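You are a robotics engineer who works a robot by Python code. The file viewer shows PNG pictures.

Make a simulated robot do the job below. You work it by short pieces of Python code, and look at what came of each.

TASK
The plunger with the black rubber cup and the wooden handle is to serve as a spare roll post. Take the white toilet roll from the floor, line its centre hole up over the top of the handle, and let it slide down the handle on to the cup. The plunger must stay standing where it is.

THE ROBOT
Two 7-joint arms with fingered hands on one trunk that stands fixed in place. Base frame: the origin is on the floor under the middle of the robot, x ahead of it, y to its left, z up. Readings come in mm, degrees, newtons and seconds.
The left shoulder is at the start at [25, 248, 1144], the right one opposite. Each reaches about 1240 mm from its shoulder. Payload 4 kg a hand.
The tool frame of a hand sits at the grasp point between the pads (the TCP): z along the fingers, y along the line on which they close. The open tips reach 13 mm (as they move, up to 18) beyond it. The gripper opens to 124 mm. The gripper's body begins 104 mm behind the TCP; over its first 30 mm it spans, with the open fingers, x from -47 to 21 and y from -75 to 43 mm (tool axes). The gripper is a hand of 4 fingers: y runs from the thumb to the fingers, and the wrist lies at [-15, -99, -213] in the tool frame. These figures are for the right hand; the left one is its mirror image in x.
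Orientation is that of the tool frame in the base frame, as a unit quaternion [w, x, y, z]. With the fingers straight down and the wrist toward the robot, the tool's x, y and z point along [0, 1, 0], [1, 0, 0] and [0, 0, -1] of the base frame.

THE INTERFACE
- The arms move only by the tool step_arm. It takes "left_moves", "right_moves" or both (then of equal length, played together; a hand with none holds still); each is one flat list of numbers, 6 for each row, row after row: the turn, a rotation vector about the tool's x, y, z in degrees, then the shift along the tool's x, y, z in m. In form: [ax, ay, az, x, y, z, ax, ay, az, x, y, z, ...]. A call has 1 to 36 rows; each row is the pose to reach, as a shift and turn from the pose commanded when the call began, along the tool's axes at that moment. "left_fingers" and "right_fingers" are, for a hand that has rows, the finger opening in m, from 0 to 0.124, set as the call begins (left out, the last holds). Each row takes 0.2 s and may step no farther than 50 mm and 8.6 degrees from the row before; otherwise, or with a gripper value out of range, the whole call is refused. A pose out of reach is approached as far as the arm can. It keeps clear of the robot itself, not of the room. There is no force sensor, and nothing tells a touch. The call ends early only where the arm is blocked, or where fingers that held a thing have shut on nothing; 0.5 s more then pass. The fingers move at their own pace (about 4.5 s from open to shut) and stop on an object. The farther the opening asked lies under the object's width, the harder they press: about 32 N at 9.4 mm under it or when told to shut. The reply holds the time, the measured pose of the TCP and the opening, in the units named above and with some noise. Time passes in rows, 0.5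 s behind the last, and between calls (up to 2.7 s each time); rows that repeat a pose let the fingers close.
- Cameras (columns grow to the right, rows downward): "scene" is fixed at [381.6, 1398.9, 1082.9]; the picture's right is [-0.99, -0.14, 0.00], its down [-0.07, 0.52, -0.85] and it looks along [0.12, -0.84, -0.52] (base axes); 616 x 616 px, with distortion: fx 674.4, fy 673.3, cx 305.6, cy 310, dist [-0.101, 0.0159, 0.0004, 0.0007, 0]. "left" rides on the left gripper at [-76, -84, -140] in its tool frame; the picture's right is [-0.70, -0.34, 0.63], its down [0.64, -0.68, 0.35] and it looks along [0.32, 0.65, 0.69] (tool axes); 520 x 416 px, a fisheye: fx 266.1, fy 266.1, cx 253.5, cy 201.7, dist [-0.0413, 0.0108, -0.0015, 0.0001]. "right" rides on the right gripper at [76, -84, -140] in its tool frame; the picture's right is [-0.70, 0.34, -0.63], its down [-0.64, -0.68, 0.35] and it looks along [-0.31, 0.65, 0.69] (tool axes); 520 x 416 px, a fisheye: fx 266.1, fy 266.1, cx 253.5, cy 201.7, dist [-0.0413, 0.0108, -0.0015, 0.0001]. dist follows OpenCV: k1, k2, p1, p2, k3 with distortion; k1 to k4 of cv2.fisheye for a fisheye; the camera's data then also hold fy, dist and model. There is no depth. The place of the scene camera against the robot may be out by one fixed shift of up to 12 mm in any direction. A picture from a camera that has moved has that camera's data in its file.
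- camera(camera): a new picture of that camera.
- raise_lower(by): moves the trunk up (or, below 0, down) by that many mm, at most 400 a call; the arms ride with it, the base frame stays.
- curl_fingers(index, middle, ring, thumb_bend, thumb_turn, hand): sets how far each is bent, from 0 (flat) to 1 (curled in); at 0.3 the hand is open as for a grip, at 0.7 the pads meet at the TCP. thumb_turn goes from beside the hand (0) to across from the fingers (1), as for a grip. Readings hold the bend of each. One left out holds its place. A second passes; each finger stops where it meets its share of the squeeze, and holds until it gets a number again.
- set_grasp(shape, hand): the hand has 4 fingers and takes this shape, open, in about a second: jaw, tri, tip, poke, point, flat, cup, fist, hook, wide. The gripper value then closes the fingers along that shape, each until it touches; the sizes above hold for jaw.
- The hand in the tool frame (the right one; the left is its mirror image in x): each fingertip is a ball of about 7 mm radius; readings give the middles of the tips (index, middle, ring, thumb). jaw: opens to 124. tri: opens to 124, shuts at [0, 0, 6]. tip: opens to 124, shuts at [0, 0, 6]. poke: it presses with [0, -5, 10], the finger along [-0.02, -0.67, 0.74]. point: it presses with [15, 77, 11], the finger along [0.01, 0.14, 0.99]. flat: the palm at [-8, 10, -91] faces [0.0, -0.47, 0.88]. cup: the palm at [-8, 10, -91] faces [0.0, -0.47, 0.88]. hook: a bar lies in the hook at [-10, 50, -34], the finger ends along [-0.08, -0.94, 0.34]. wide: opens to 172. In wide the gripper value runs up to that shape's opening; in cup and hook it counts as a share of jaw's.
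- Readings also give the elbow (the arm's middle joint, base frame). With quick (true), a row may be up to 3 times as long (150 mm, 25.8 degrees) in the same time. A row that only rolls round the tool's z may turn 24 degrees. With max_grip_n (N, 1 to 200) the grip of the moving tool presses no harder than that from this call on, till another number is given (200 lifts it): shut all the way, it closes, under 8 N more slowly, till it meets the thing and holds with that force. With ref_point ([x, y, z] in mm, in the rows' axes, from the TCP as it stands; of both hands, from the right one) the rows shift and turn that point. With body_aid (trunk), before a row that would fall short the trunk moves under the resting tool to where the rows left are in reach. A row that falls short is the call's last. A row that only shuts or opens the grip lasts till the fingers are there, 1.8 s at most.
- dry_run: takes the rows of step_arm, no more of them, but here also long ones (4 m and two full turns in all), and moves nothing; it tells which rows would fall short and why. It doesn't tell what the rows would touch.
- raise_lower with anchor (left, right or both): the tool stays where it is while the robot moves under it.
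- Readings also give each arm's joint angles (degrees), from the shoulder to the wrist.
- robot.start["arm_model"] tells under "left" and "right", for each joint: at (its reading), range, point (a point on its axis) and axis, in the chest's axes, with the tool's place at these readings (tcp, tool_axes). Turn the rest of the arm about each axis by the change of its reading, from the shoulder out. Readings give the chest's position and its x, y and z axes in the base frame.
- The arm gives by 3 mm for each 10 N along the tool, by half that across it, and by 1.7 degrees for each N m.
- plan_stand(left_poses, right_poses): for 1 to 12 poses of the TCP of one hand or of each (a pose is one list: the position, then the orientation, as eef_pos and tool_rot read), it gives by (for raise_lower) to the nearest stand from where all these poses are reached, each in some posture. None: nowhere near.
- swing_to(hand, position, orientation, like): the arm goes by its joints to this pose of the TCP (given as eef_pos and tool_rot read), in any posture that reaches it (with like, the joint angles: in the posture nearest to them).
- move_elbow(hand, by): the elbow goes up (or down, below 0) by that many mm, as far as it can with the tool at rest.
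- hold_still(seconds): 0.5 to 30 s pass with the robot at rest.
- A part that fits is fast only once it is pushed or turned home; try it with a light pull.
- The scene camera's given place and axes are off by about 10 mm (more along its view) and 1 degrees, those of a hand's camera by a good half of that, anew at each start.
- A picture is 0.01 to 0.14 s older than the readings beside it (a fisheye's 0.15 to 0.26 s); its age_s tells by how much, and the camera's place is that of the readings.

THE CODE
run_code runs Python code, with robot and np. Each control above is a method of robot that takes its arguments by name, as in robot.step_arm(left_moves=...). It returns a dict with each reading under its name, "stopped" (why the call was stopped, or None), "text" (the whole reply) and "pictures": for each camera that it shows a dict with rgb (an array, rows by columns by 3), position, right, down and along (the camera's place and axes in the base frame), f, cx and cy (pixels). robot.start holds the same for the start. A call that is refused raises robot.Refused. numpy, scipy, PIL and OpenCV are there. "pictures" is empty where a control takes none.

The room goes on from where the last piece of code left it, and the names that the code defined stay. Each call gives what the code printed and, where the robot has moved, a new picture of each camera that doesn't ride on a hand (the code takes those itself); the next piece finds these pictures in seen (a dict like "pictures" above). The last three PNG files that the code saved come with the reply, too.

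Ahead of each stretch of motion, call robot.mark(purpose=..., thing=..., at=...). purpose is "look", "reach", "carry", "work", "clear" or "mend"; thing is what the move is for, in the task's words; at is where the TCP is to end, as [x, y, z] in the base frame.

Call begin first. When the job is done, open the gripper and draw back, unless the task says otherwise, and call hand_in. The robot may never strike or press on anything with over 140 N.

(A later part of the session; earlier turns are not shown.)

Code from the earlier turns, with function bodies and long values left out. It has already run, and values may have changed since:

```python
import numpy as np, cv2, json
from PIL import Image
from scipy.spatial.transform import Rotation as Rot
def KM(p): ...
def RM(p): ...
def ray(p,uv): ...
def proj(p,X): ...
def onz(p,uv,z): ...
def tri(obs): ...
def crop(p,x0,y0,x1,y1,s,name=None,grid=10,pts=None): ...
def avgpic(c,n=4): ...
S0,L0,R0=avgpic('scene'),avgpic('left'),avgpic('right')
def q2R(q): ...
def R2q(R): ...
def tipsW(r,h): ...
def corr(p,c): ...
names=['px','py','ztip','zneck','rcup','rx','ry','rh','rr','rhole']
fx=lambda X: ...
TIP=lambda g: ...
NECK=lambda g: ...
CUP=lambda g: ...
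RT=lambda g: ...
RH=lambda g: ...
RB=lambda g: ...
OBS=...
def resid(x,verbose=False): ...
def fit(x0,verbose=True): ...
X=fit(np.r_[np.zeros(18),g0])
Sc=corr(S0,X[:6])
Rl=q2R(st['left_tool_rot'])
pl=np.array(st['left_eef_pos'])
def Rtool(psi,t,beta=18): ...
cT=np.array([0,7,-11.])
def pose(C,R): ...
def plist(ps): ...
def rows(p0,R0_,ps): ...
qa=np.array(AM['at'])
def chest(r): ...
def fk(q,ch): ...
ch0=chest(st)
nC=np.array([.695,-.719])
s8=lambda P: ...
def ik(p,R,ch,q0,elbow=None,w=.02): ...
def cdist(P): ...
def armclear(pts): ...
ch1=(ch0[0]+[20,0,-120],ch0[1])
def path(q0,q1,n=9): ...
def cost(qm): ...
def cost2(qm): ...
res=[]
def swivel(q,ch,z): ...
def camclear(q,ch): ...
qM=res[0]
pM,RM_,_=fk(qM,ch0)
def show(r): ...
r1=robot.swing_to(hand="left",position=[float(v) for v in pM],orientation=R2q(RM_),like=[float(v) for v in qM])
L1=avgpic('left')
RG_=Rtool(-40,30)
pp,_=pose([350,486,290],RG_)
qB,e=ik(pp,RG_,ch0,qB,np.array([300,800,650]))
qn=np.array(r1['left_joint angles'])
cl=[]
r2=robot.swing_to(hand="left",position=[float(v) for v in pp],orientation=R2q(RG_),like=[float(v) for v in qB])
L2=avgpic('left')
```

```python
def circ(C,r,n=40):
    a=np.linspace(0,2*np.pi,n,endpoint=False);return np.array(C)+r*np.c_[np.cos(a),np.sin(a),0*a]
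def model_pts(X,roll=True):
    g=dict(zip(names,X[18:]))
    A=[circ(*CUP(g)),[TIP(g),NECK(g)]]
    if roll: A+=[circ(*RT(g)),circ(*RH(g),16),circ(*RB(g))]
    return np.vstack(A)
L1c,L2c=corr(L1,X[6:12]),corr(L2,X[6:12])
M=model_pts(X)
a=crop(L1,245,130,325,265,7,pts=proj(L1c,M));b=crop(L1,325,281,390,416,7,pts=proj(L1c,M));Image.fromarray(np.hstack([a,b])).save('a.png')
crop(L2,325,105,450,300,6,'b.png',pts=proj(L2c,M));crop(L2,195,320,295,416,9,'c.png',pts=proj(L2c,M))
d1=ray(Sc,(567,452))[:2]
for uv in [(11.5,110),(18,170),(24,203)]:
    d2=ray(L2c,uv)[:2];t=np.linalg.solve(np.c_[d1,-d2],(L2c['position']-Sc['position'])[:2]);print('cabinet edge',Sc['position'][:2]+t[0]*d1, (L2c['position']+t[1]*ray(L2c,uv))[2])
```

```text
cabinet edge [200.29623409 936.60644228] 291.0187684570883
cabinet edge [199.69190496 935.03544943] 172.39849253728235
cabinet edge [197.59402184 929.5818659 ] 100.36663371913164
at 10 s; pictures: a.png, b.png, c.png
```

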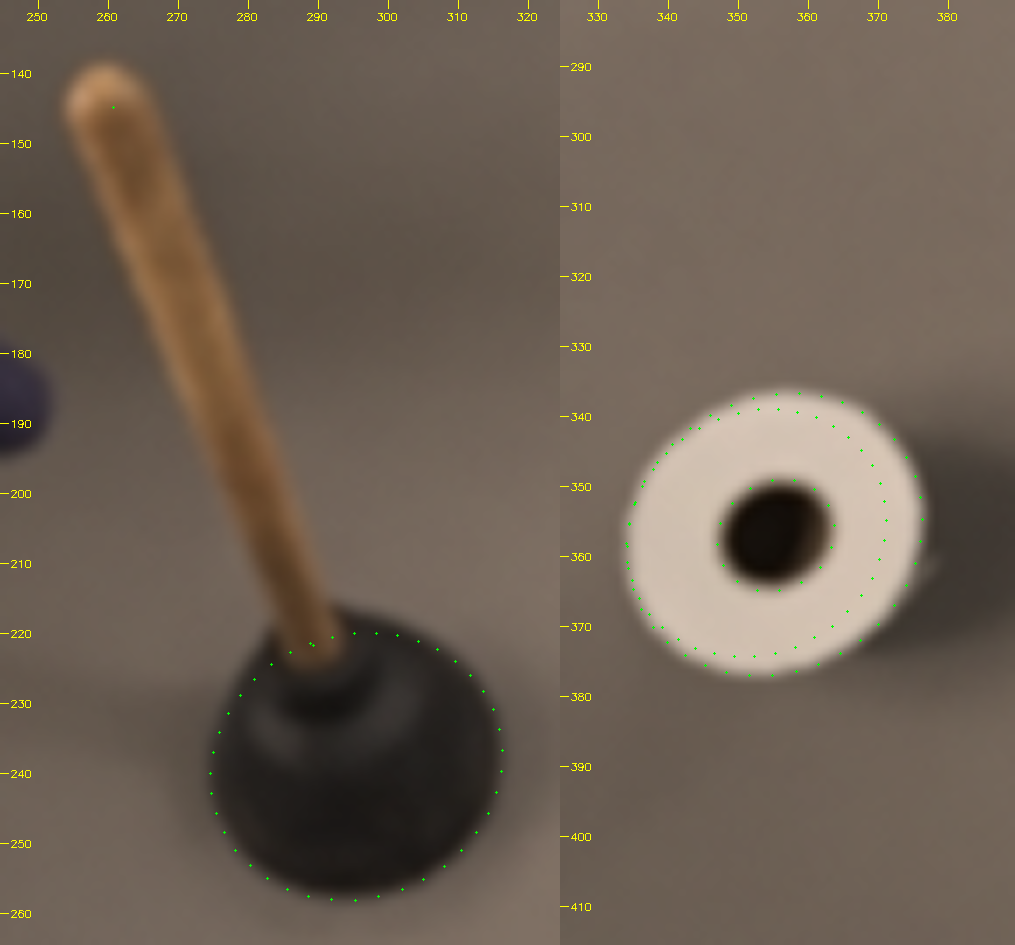

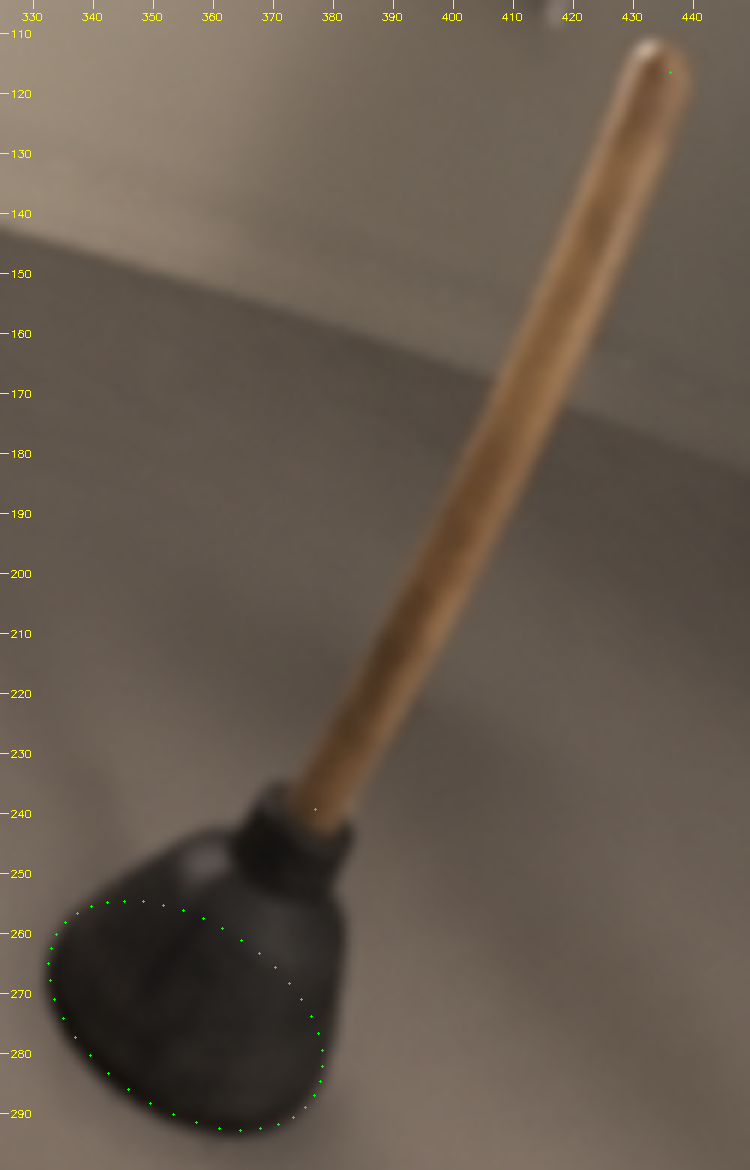

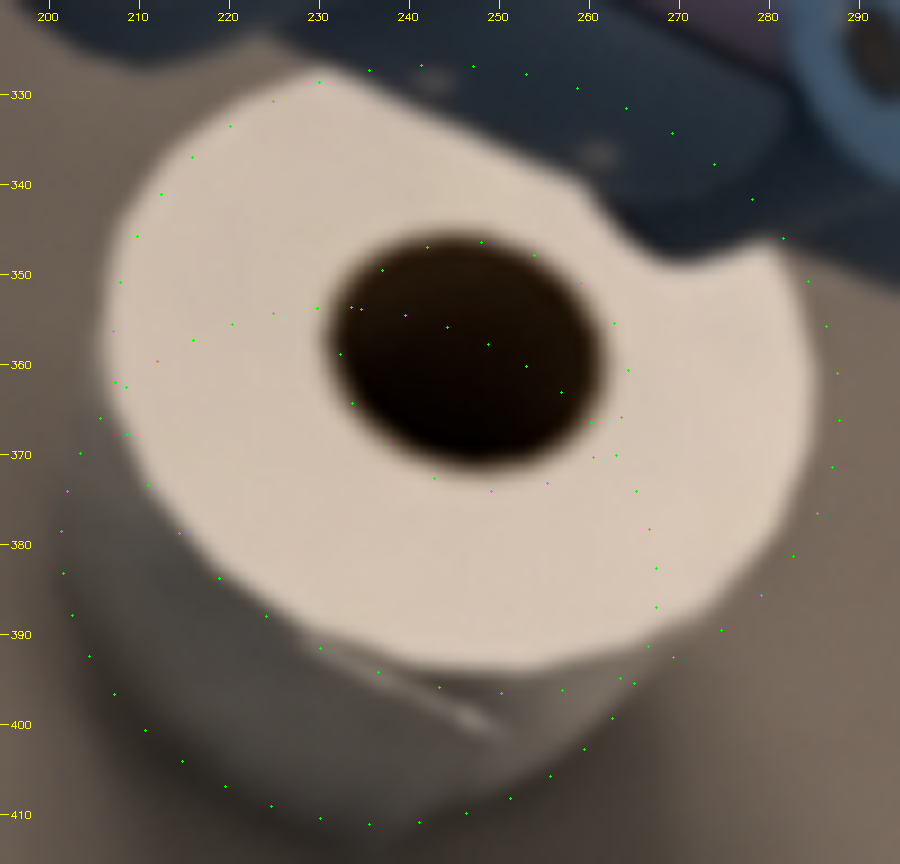

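```python
HYP=[onz(Sc,(584.5,257),z) for z in (840,858)]
OBS+=[('left',L1,'p',TIP,(260,144.7),.7),('left',L1,'p',NECK,(289,221.5),1),
('left',L1,'c',CUP,[(274.5,240),(278,250.5),(286,256.3),(295,257.8),(307,253.8),(314.5,245),(316.6,237)],1),
('left',L1,'c',RT,[(333.8,358),(339,344.7),(356.5,336.3),(370,340.8),(376.7,354),(372,367.7),(353,377.1),(339,371.5)],.7),
('left',L1,'c',RH,[(347.2,357.5),(356,348.8),(363.8,356),(354.5,364.7)],.7),
('left',L2,'p',TIP,(434.5,116.8),.7),('left',L2,'p',NECK,(377.2,239.8),1),
('left',L2,'c',CUP,[(332.4,267),(337,278),(346,286.8),(357,292),(365,293.3),(374,290.5)],1),
('left',L2,'c',RT,[(220,331.5),(209,342),(205.8,357),(211,373.5),(219,383),(240,393),(253,394.2),(273,387.5),(281,378),(285.2,364),(283,351.5)],.9),
('left',L2,'c',RH,[(230.6,357),(245,345),(262.1,360),(248,372.2),(235,348.4),(258,350.6),(258,368.5),(235.5,367.3)],.7)]
X=fit(X)
robot.mark(purpose="reach",thing="white toilet roll",at=[356.,476.,158.])
r=robot.set_grasp(shape="wide",hand="left");print(r['left_grip_width'],r['left_fingertips'])
r3=robot.raise_lower(by=-125);show(r3);print(r3['right_eef_pos'],r3['right_elbow'])
L3=avgpic('left');S3=avgpic('scene')
crop(L3,0,0,520,416,2,'a.png',grid=50,pts=proj(corr(L3,X[6:12]),model_pts(X)))
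```

```text
scene p [-0.3 -0.4]
scene p [0.4 0.6]
scene p [-0.3  0.1]
scene p [0.2 0.5]
left p [-0.9 -0.8]
left p [-0.7 -0.8]
left p [-1.8 -0.2]
left p [-3.9 -0. ]
right p [-0.5 -0. ]
right p [-0.2 -0.3]
right p [ 1.  -0.3]
right p [-0.1  2.1]
scene p [ 0. -0.]
scene p [-0.4  0.1]
left p [0.4 0.1]
left p [-0.1 -0.1]
right p [-0.9 -0.3]
right p [ 0.1 -0.3]
scene c [-0.1 -0.5  0.2  0.6  0.4  0.  -0.2]
left c [-0.4 -0.3 -0.   0.1  0.2 -0.1 -0.2 -0.1]
right c [-0.  -0.3 -0.   0.1 -0.1 -0.9 -0.7]
scene c [ 0.1 -0.1 -0.2 -0.1 -0.  -0.4 -0.4 -0.5  0.4  0.2]
scene c [ 0.   0.3  0.4 -0.1]
scene c [ 0.1  0.1  0.1 -0.2 -0.2]
left c [ 0.3  0.1  0.6  0.1  0.6  0.7  0.4 -0.1]
left c [-0.3  0.   0.1 -0.1]
left p [0.6 0.6]
left p [0.5 0.2]
left c [ 0.2 -0.  -0.2 -0.2 -0.3 -0.4 -0.1]
left c [0.2 0.5 0.4 0.3 0.7 0.5 0.2 0.1]
left c [-0.3  0.2  0.4 -0.1]
left p [ 0.6 -0.4]
left p [-0.7 -0.5]
left c [-0.1  0.4  0.8  0.8  0.9  0.5]
left c [-0.3  0.3 -0.2 -0.4 -0.3 -0.6 -0.3  0.1 -0.6 -0.6 -0.4]
left c [ 0.2 -0.1 -0.2  0.  -0.1 -0.3 -0.3  0. ]
[[ 8.81  4.56 13.07 -0.85  0.56 -0.31]
 [ 0.76  1.68 -6.54 -0.15 -0.45  0.94]
 [ 0.4  -2.   -7.98  0.57  0.12 -0.29]]
{'px': (791.2, 1.1), 'py': (436.8, 0.9), 'ztip': (418.8, 1.0), 'zneck': (113.5, 1.7), 'rcup': (68.2, 0.7), 'rx': (379.1, 0.8), 'ry': (461.2, 0.9), 'rh': (94.4, 1.2), 'rr': (51.4, 0.3), 'rhole': (20.1, 0.3)}
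170.2 [[-8.2, 91.8, -11.3], [9.7, 92.4, -11.3], [25.8, 90.7, -15.6], [-0.1, -89.8, -13.2]]
the arm was blocked; the commanded pose is now the measured one t 12.7 pos [352.1, 477.2, 200.3] rot [0.506, 0.219, 0.833, -0.044] w 171.2 
q [11.1, 52.2, -83.9, 79.0, 114.7, 75.4, 35.6] elbow [60.4, 636.3, 721.1] clear 93 chest [5.4, 1.8, 1069.9] [0.9884, -0.0003, -0.1518]
[632.4, 7.5, 639.2] [298.3, -362.1, 624.8]
at 13 s; pictures: scene, a.png
```

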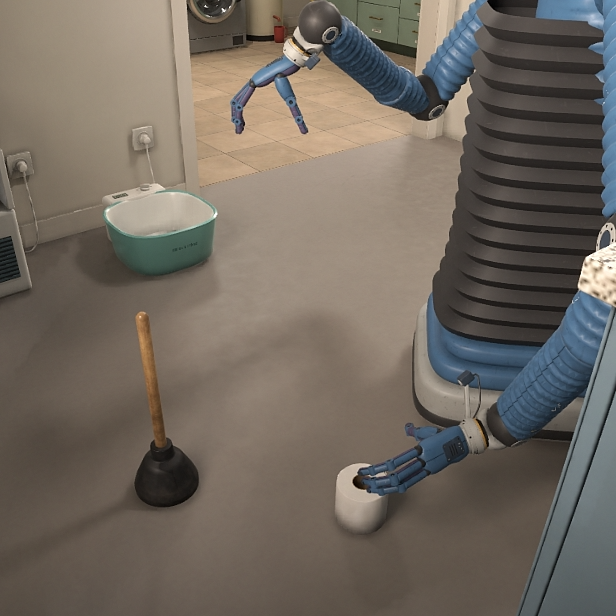

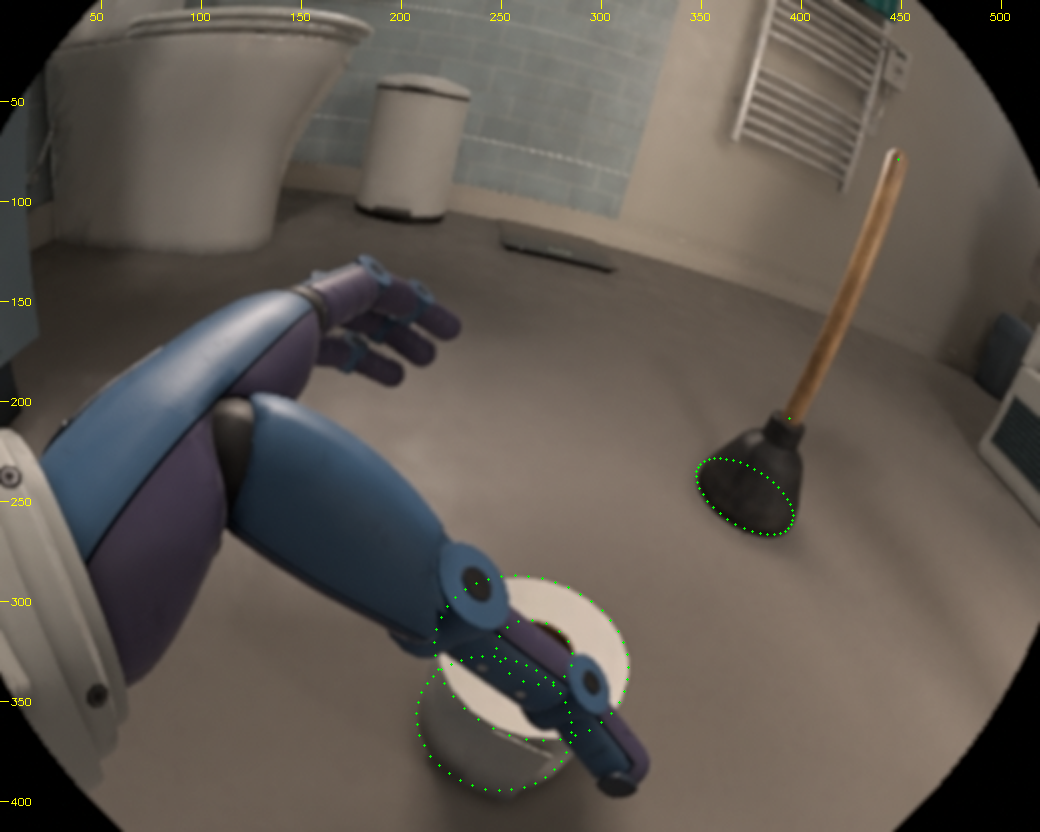

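```python
print(r3['text']);print(r['left_joint angles'],r['left_elbow'])
ch3=chest(r3);q3=np.array(r3['left_joint angles'])
p,R,pts=fk(q3,ch3);print(p.round(),pts.round())
s85=lambda P:(np.array(P)[...,:2]-[230,942])@nC
print(s85(pts).round())
Sc=corr(S0,X[:6])
crop(S3,470,130,616,460,3,'a.png',grid=20,pts=proj(Sc,pts))
# the elbow circle for this tool pose
def elbow_circle(q,ch,angs):
    p,R,pts=fk(q,ch);ax=pts[5]-pts[1];ax/=np.linalg.norm(ax);out=[]
    for a in angs:
        el=pts[1]+Rot.from_rotvec(ax*np.radians(a)).apply(pts[3]-pts[1])
        q,e=ik(p,R,ch,q,el);P_=fk(q,ch)[2];print(a,q.round(),P_[3].round(),round(armclear(P_)),round(float(s85(P_[3]))))
elbow_circle(q3,ch3,[0,15,30,45]);elbow_circle(q3,ch3,[-10,-20,-30,-45,-60,-75,-90])
```

```text
clock: 12.7
left_eef_pos: [352.1, 477.2, 200.3]
left_tool_rot: [0.506, 0.219, 0.833, -0.044]
left_grip_width: 171.2
left_shape: wide
left_bend: [0.17, 0.19, 0.17, 0.43, 0.97]
left_fingertips: [[-7.6, 93.2, -11.7], [8.9, 93.3, -12.7], [25.3, 92.6, -17.7], [-0.3, -91.0, -15.8]]
left_joint angles: [11.1, 52.2, -83.9, 79.0, 114.7, 75.4, 35.6]
left_elbow: [60.4, 636.3, 721.1]
right_eef_pos: [632.4, 7.5, 639.2]
right_tool_rot: [-0.004, 0.706, 0.708, -0.001]
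right_grip_width: 123.8
right_shape: jaw
right_bend: [0.3, 0.3, 0.3, 0.3, 0.98]
right_fingertips: [[7.8, 68.8, 5.6], [-8.7, 68.5, 4.8], [-26.0, 70.5, -0.3], [-1.0, -68.8, 0.9]]
right_joint angles: [35.9, 15.5, -45.1, 117.3, 4.2, -99.5, 47.8]
right_elbow: [298.3, -362.1, 624.8]
trunk travel left (down, up): [-230.0, 248.0]
chest position: [5.4, 1.8, 1069.9]
chest axes: [[0.9884, -0.0003, -0.1518], [0.0, 1.0, -0.0023], [0.1518, 0.0023, 0.9884]]
stopped: the arm was blocked; the commanded pose is now the measured one
[34.8, 47.4, -127.7, 79.3, 135.9, 90.4, 46.1] [194.8, 611.5, 810.8]
[353. 474. 205.] [[  42.  161. 1066.]
 [  42.  246. 1066.]
 [  46.  370.  971.]
 [  61.  635.  720.]
 [  83.  599.  568.]
 [ 130.  453.  279.]
 [ 180.  470.  263.]]
[431. 370. 284. 103. 145. 282. 305.]
0 [ 11.  52. -84.  79. 115.  75.  36.] [ 61. 635. 720.] 93 103
15 [  26.   51. -107.   79.  125.   84.   41.] [136. 630. 727.] 148 159
30 [  38.   47. -129.   79.  136.   91.   47.] [208. 607. 729.] 215 226
45 [  47.   40. -146.   79.  148.   98.   55.] [272. 567. 725.] 271 299
-10 [  2.  51. -69.  79. 108.  69.  33.] [ 12. 628. 712.] 64 75
-20 [ -7.  48. -54.  79. 101.  63.  31.] [-35. 612. 703.] 43 53
-30 [-13.  44. -42.  79.  94.  56.  30.] [-78. 588. 692.] 30 40
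-45 [-20.  36. -26.  79.  83.  46.  31.] [-133.  540.  673.] 26 37
-60 [-23.  27. -12.  79.  69.  37.  34.] [-173.  479.  653.] 42 53
-75 [-24.  18.   0.  79.  49.  28.  44.] [-195.  410.  632.] 77 87
-90 [-23.   9.  12.  79.  21.  23.  63.] [-197.  337.  612.] 127 138
at 13 s; pictures: a.png
```

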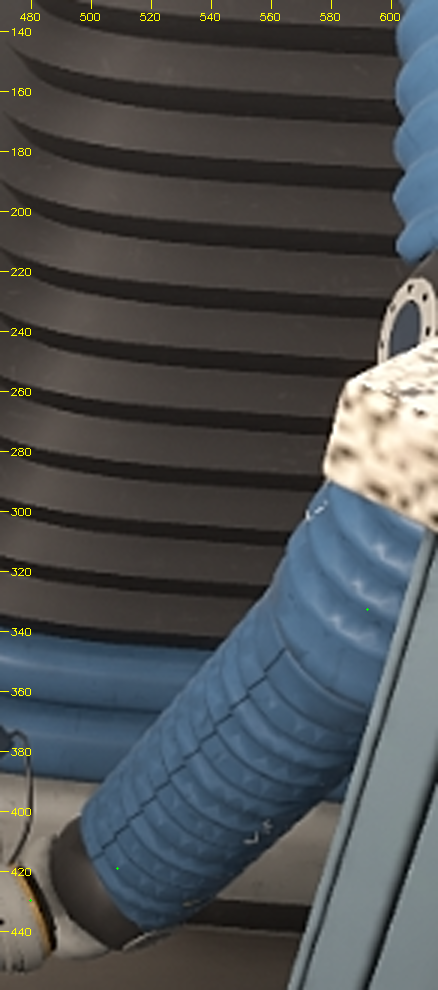

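```python
print(r['clock'])
g=dict(zip(names,X[18:]))
pc,Rc=np.array(r3['left_eef_pos']),q2R(r3['left_tool_rot'])
def worst(p,R,ch):
    sh=fk(qa,ch)[2][1];w=p+R@[15,-99,-213];d=np.linalg.norm(w-sh);ax=(w-sh)/d
    x=(521**2-481**2+d*d)/(2*d);off=np.sqrt(max(521**2-x*x,0))
    return round(d),round(float(s85(sh+ax*x))-off*np.sqrt(1-(ax[:2]@nC)**2))
for psi,t in ((-40,30),(-40,34),(-30,32)):
    R=Rtool(psi,t)
    for C in ([379,461,56],[791,437,190],[791,437,230]):
        ps=[pose(C,R)];print(psi,t,C,worst(*ps[0],ch3),robot.dry_run(left_moves=rows(pc,Rc,ps))['text'].split('\n')[0])
```

```text
11.0
-40 30 [379, 461, 56] (969, 217) every row is in reach
-40 30 [791, 437, 190] (982, 407) every row is in reach
-40 30 [791, 437, 230] (949, 349) every row is in reach
-40 34 [379, 461, 56] (959, 202) every row is in reach
-40 34 [791, 437, 190] (975, 395) every row is in reach
-40 34 [791, 437, 230] (943, 343) every row is in reach
-30 32 [379, 461, 56] (959, 218) every row is in reach
-30 32 [791, 437, 190] (978, 418) every row is in reach
-30 32 [791, 437, 230] (946, 364) every row is in reach
at 13 s; pictures: scene
```

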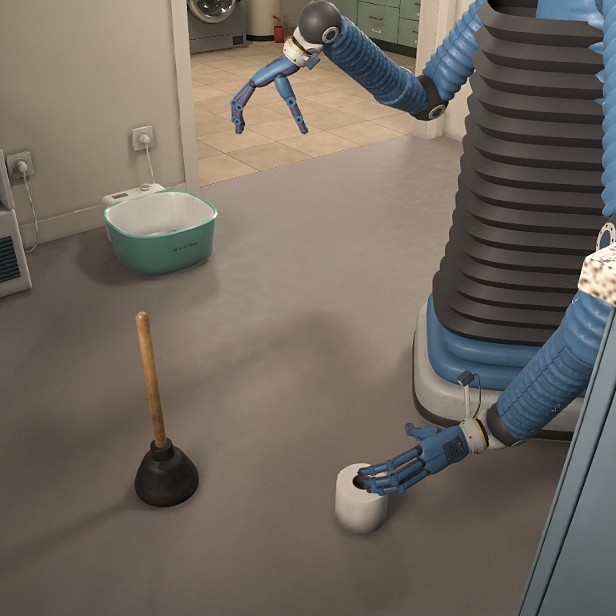

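```python
PSI=-32;RG_=Rtool(PSI,30)
hd=np.array([np.cos(np.radians(PSI)),np.sin(np.radians(PSI)),0]);yp=np.cross([0,0,1],hd)
Croll=np.array([g['rx'],g['ry'],56.])
pp,_=pose(Croll+[0,0,66]-14*hd-7*yp,RG_)
qC,e=ik(pp,RG_,ch3,q3,np.array([150,800,650]));print(qC.round(),worst(pp,RG_,ch3))
for s in np.linspace(0,1,5):
    f=fk(q3+s*(qC-q3),ch3);print(f[0].round(),f[2][3].round(),round(float(s85(f[2][3]))))
robot.mark(purpose="reach",thing="white toilet roll",at=[float(v) for v in pp.round()])
r4=robot.swing_to(hand="left",position=[float(v) for v in pp],orientation=R2q(RG_),like=[float(v) for v in qC]);show(r4)
L4=avgpic('left');S4=avgpic('scene')
crop(L4,0,0,520,416,2,'a.png',grid=50,pts=proj(corr(L4,X[6:12]),model_pts(X)))
crop(S4,310,390,530,560,5,'b.png',grid=20,pts=proj(Sc,np.vstack([model_pts(X),tipsW(r4,'left')])))
```

```text
[ 20.  39. -98.  61. 129.  81.  44.] (898, 130)
[353. 474. 205.] [ 61. 635. 720.] 103
[351. 470. 176.] [ 74. 614. 699.] 127
[354. 465. 152.] [ 89. 593. 679.] 153
[360. 460. 132.] [104. 570. 662.] 180
[371. 454. 116.] [121. 546. 647.] 209
None t 14.0 pos [371.3, 455.3, 116.1] rot [0.512, 0.16, 0.844, -0.005] w 171.2 
q [16.8, 39.5, -91.9, 62.0, 125.3, 79.4, 41.4] elbow [100.1, 552.4, 646.7] clear 182 chest [4.7, 2.6, 1071.7] [0.9887, -0.0002, -0.15]
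at 14 s; pictures: scene, a.png, b.png
```

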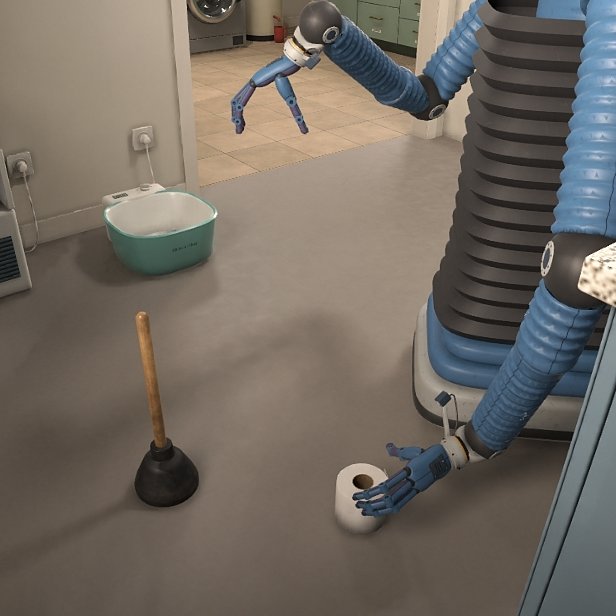

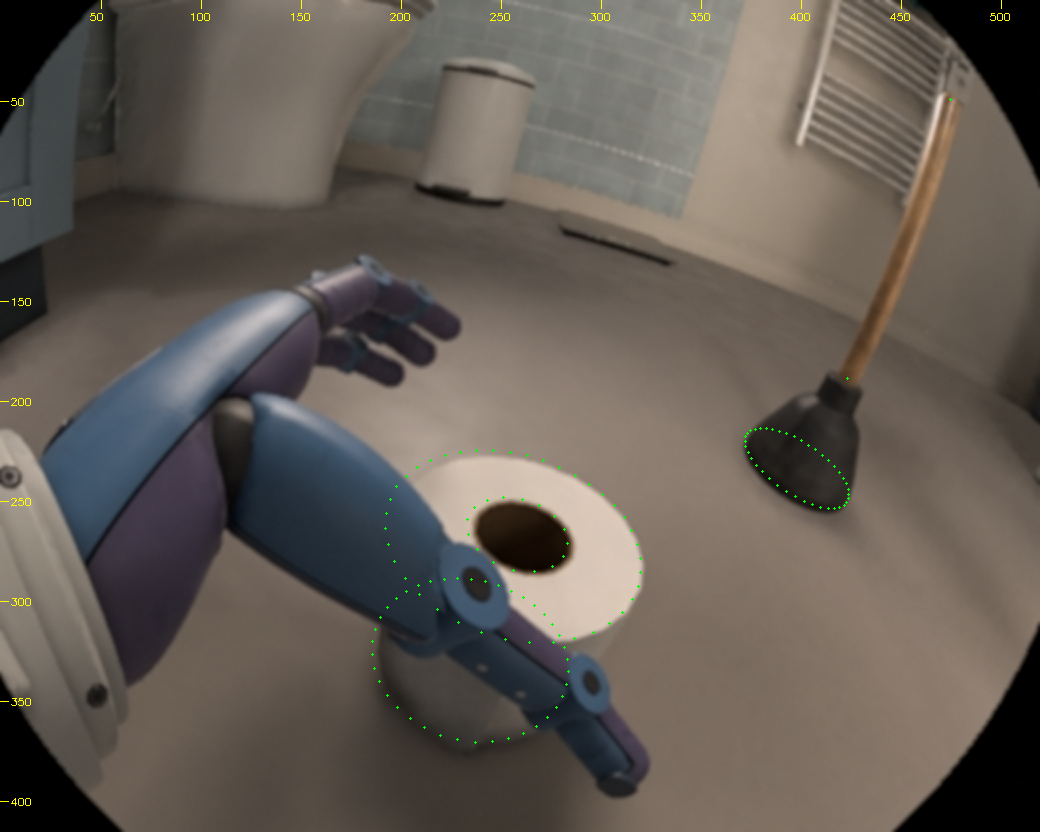

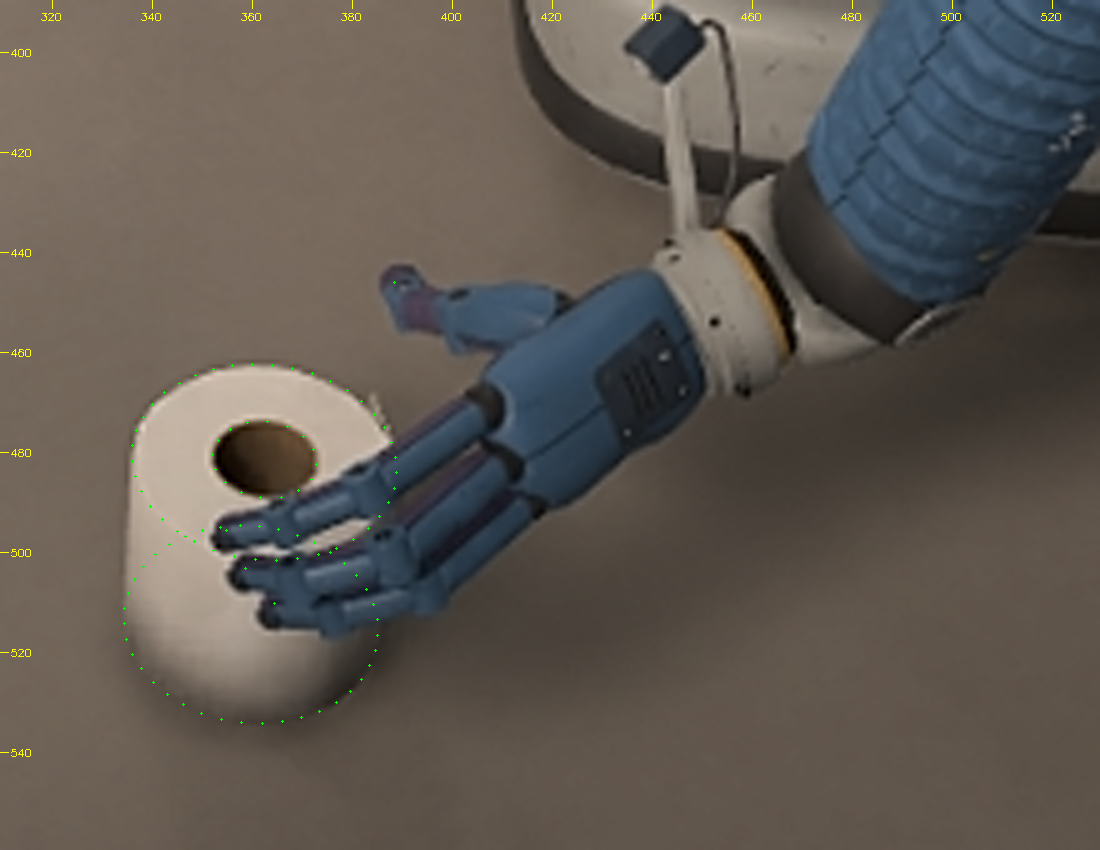

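```python
cmd=(pp.copy(),RG_.copy())
def go(ps,**kw):
    global cmd
    r=robot.step_arm(left_moves=rows(*cmd,ps),**kw)
    cmd=ps[-1] if r['stopped'] is None else (np.array(r['left_eef_pos']),q2R(r['left_tool_rot']))
    show(r);print('aim',ps[-1][0].round(1),'rot err',np.degrees(Rot.from_matrix(q2R(r['left_tool_rot'])@ps[-1][1].T).as_rotvec()).round(2));return r
ps=[pose(Croll+[0,0,dz]-b*hd-s*yp,RG_) for dz,b,s in ((52,13,7),(33,10,6),(16,6,4),(5,2,2),(-1,0,1))]
robot.mark(purpose="reach",thing="white toilet roll",at=[float(v) for v in ps[-1][0].round()])
r5=go(ps,left_fingers=0.138,max_grip_n=14);print(r5['left_fingertips'],r5['pictures'].keys())
L5=avgpic('left');S5=avgpic('scene')
crop(L5,0,0,520,416,2,'a.png',grid=50,pts=proj(corr(L5,X[6:12]),model_pts(X)))
crop(S5,310,410,530,580,5,'b.png',grid=20,pts=proj(Sc,np.vstack([model_pts(X),tipsW(r5,'left')])))
```

```text
None t 15.5 pos [385.2, 452.5, 46.6] rot [0.512, 0.16, 0.844, -0.006] w 142.3 
q [16.9, 28.6, -92.3, 40.9, 123.8, 73.3, 50.1] elbow [108.7, 463.3, 596.4] clear 249 chest [4.8, 2.2, 1071.3] [0.9886, -0.0003, -0.1504]
aim [386.1 451.7  48.7] rot err [-0.04  0.02  0.05]
[[-7.2, 76.2, 0.4], [9.0, 75.8, 1.5], [26.8, 76.5, -3.9], [0.1, -77.8, -2.7]] dict_keys([])
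at 16 s; pictures: scene, a.png, b.png
```

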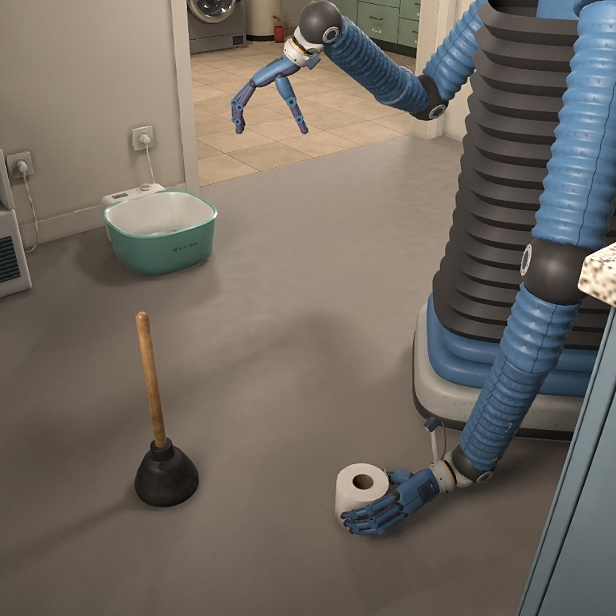

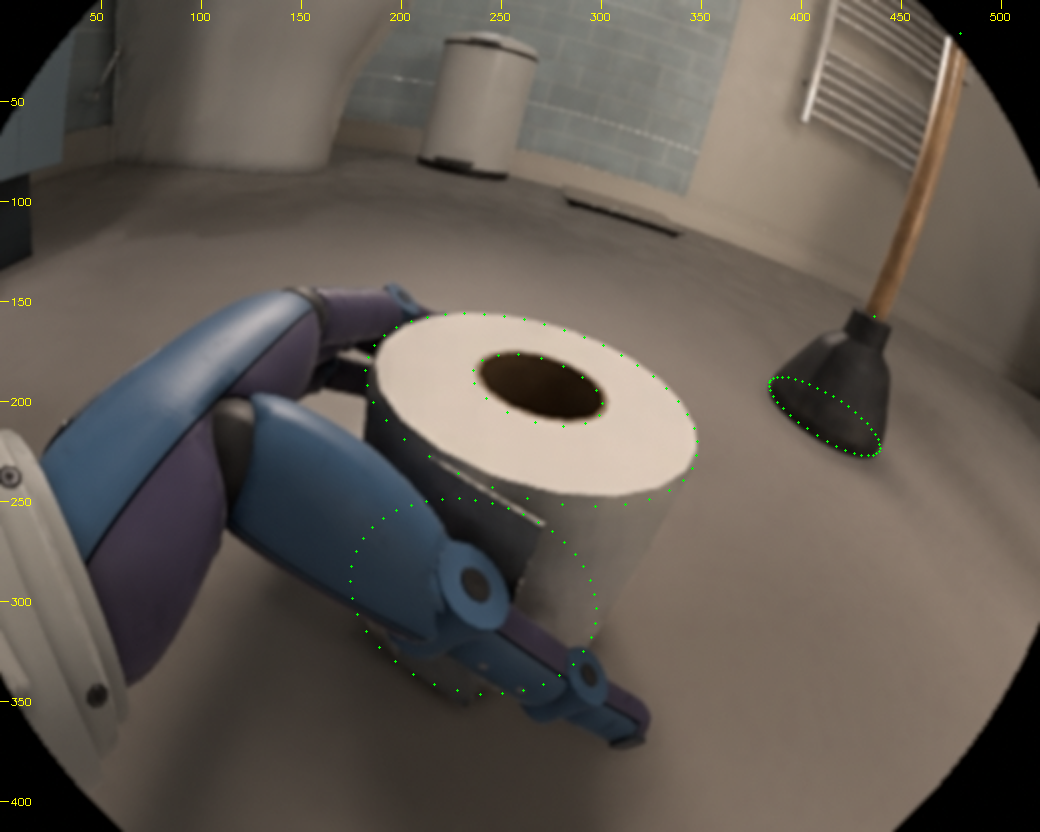

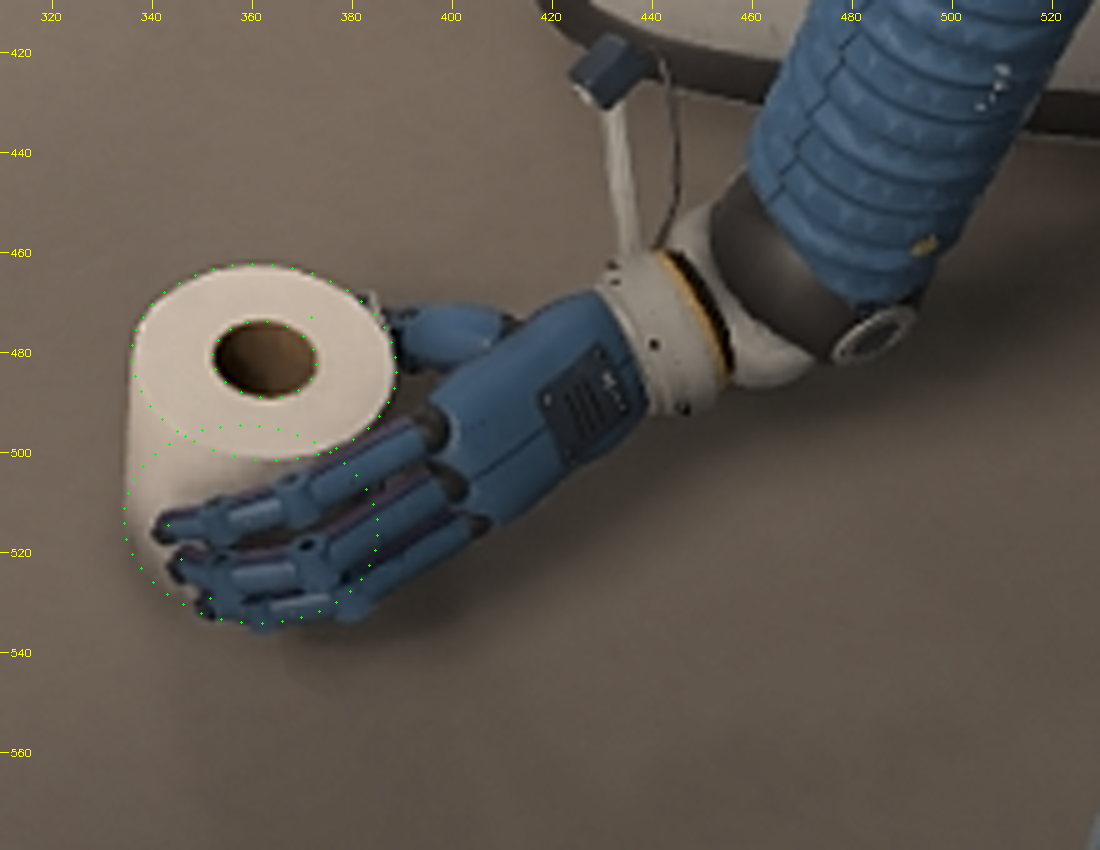

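```python
r6=go([cmd],left_fingers=0.0,max_grip_n=14);print(r6['left_fingertips'],r6['left_bend'])
L6=avgpic('left');S6=avgpic('scene')
crop(L6,0,0,520,416,2,'a.png',grid=50,pts=proj(corr(L6,X[6:12]),model_pts(X)))
crop(S6,310,410,530,580,5,'b.png',grid=20,pts=proj(Sc,np.vstack([model_pts(X),tipsW(r6,'left')])))
```

```text
None t 17.3 pos [385.3, 452.8, 46.7] rot [0.512, 0.16, 0.844, -0.005] w 106.5 
q [16.9, 28.6, -92.2, 40.8, 123.9, 73.4, 49.9] elbow [108.7, 463.3, 596.4] clear 249 chest [4.8, 2.1, 1071.3] [0.9886, -0.0002, -0.1504]
aim [386.1 451.7  48.7] rot err [0.05 0.   0.11]
[[-8.2, 60.5, 4.6], [9.2, 58.3, 4.9], [25.6, 54.3, 0.5], [-0.4, -57.0, 6.2]] [0.36, 0.37, 0.4, 0.35, 0.99]
at 17 s; pictures: scene, a.png, b.png
```

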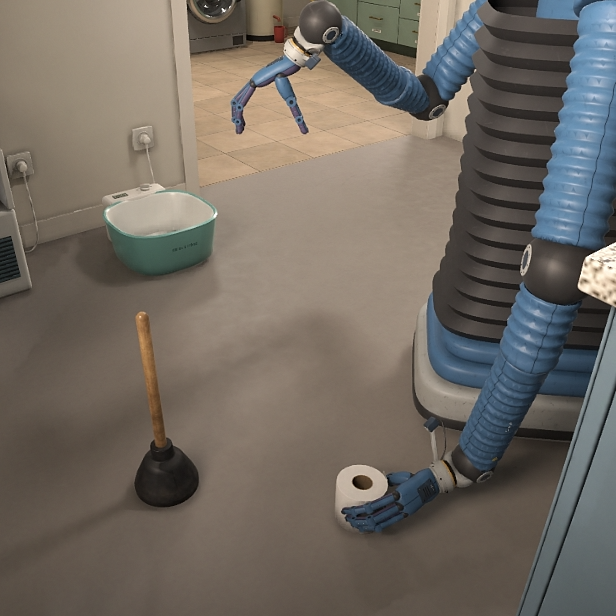

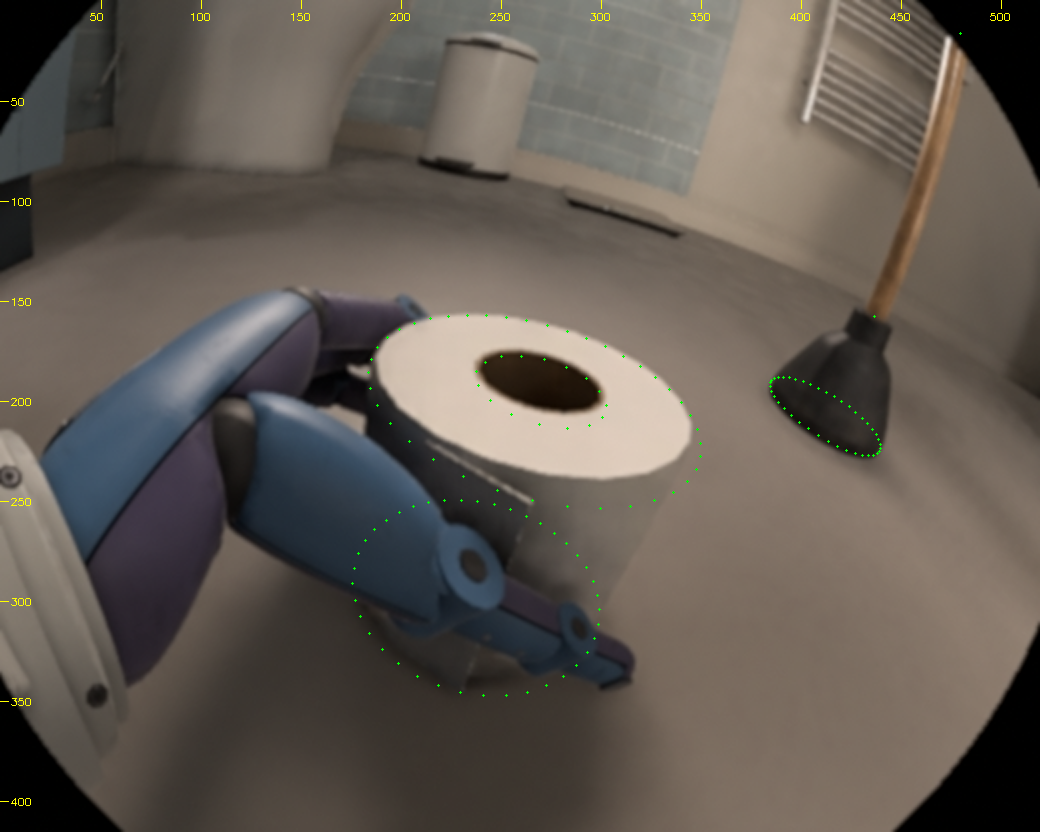

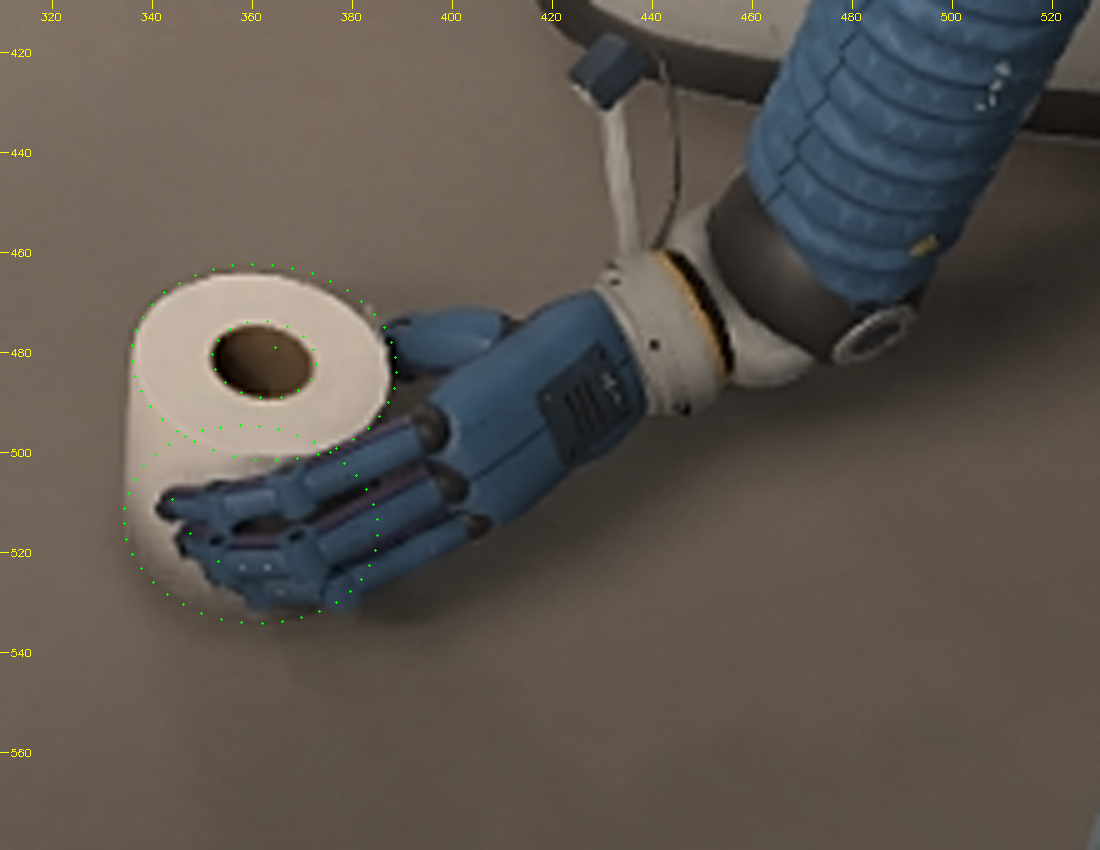

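```python
from scipy.interpolate import CubicSpline
def smooth(way,step=38,ease=2):
    way=np.array(way,float);d=np.r_[0,np.cumsum(np.linalg.norm(np.diff(way,axis=0),axis=1))]
    D=CubicSpline(d,way,bc_type='natural')(np.linspace(0,d[-1],400));s=np.r_[0,np.cumsum(np.linalg.norm(np.diff(D,axis=0),axis=1))]
    n=int(np.ceil(s[-1]/step))+ease;w=np.array([min(1,(i+1)/(ease+1),(n-i)/(ease+1)) for i in range(n)]);u=np.cumsum(w)/w.sum()
    return np.array([np.interp(u*s[-1],s,D[:,k]) for k in range(3)]).T,u
C0=cmd[0]+cmd[1]@cT
W,u=smooth([C0,C0+[12,-1,55],[500,445,215],[610,432,370],[665,430,490]])
ps=[pose(c,Rtool(-32-10*k,30)) for c,k in zip(W,u)]
q=np.array(r6['left_joint angles']);ch=chest(r6);ok=True
for c,(p,R) in zip(W,ps):
    q,e=ik(p,R,ch,q);el=fk(q,ch)[2][3];print(c.round(),q.round(),round(float(s85(el))),worst(p,R,ch));ok&=s85(el)>150
assert ok
print(robot.dry_run(left_moves=rows(*cmd,ps))['text'].split('\n')[0])
robot.mark(purpose="carry",thing="white toilet roll",at=[float(v) for v in ps[-1][0].round()])
r7=go(ps);print(r7['left_fingertips'])
L7=avgpic('left');S7=avgpic('scene');R7=avgpic('right')
crop(L7,0,0,520,416,2,'a.png',grid=50,pts=proj(corr(L7,X[6:12]),model_pts(X,False)))
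crop(S7,110,170,330,350,5,'b.png',grid=20,pts=proj(Sc,np.vstack([model_pts(X,False),tipsW(r7,'left')])))
crop(R7,0,0,520,416,2,'c.png',grid=50,pts=proj(corr(R7,X[12:18]),model_pts(X,False)))
```

```text
[380. 460.  67.] [ 17.  30. -92.  44. 124.  74.  49.] 252 (956, 208)
[384. 460.  90.] [ 18.  34. -92.  51. 124.  75.  45.] 230 (934, 177)
[397. 459. 123.] [ 19.  39. -92.  60. 125.  76.  41.] 209 (903, 147)
[420. 456. 151.] [ 20.  41. -92.  66. 125.  76.  38.] 199 (880, 132)
[446. 452. 174.] [ 22.  43. -91.  70. 126.  76.  35.] 197 (863, 127)
[475. 448. 195.] [ 24.  45. -91.  73. 127.  74.  32.] 197 (850, 127)
[502. 445. 217.] [ 26.  46. -90.  76. 128.  73.  30.] 197 (836, 127)
[528. 441. 242.] [ 28.  48. -90.  79. 129.  72.  27.] 196 (820, 126)
[550. 438. 269.] [ 30.  50. -89.  82. 130.  71.  24.] 192 (803, 123)
[571. 436. 299.] [ 32.  52. -89.  86. 132.  70.  22.] 188 (784, 119)
[589. 434. 329.] [ 34.  54. -88.  89. 133.  69.  19.] 183 (764, 115)
[605. 432. 361.] [ 35.  56. -88.  93. 135.  68.  16.] 177 (745, 111)
[621. 431. 393.] [ 37.  58. -87.  96. 137.  68.  14.] 171 (725, 107)
[636. 431. 425.] [ 39.  60. -86.  99. 138.  66.  11.] 165 (706, 104)
[651. 430. 457.] [ 41.  61. -86. 102. 141.  65.   8.] 160 (689, 102)
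[660. 430. 479.] [ 42.  63. -85. 104. 142.  65.   7.] 156 (677, 101)
[665. 430. 490.] [ 43.  63. -85. 104. 143.  64.   6.] 155 (672, 101)
every row is in reach
None t 21.1 pos [669.5, 421.1, 481.5] rot [0.509, 0.233, 0.827, -0.05] w 86.7 
q [42.8, 63.4, -84.7, 105.1, 143.0, 64.7, 5.2] elbow [194.7, 697.1, 850.4] clear 142 chest [5.1, 2.8, 1069.4] [0.9885, -0.0004, -0.1513]
aim [670.9 420.3 483.7] rot err [0.04 0.07 0.09]
[[-8.4, 49.4, 5.4], [8.6, 47.6, 5.6], [26.5, 49.2, 1.6], [-0.2, -52.4, 5.8]]
at 21 s; pictures: scene, a.png, b.png, c.png
```

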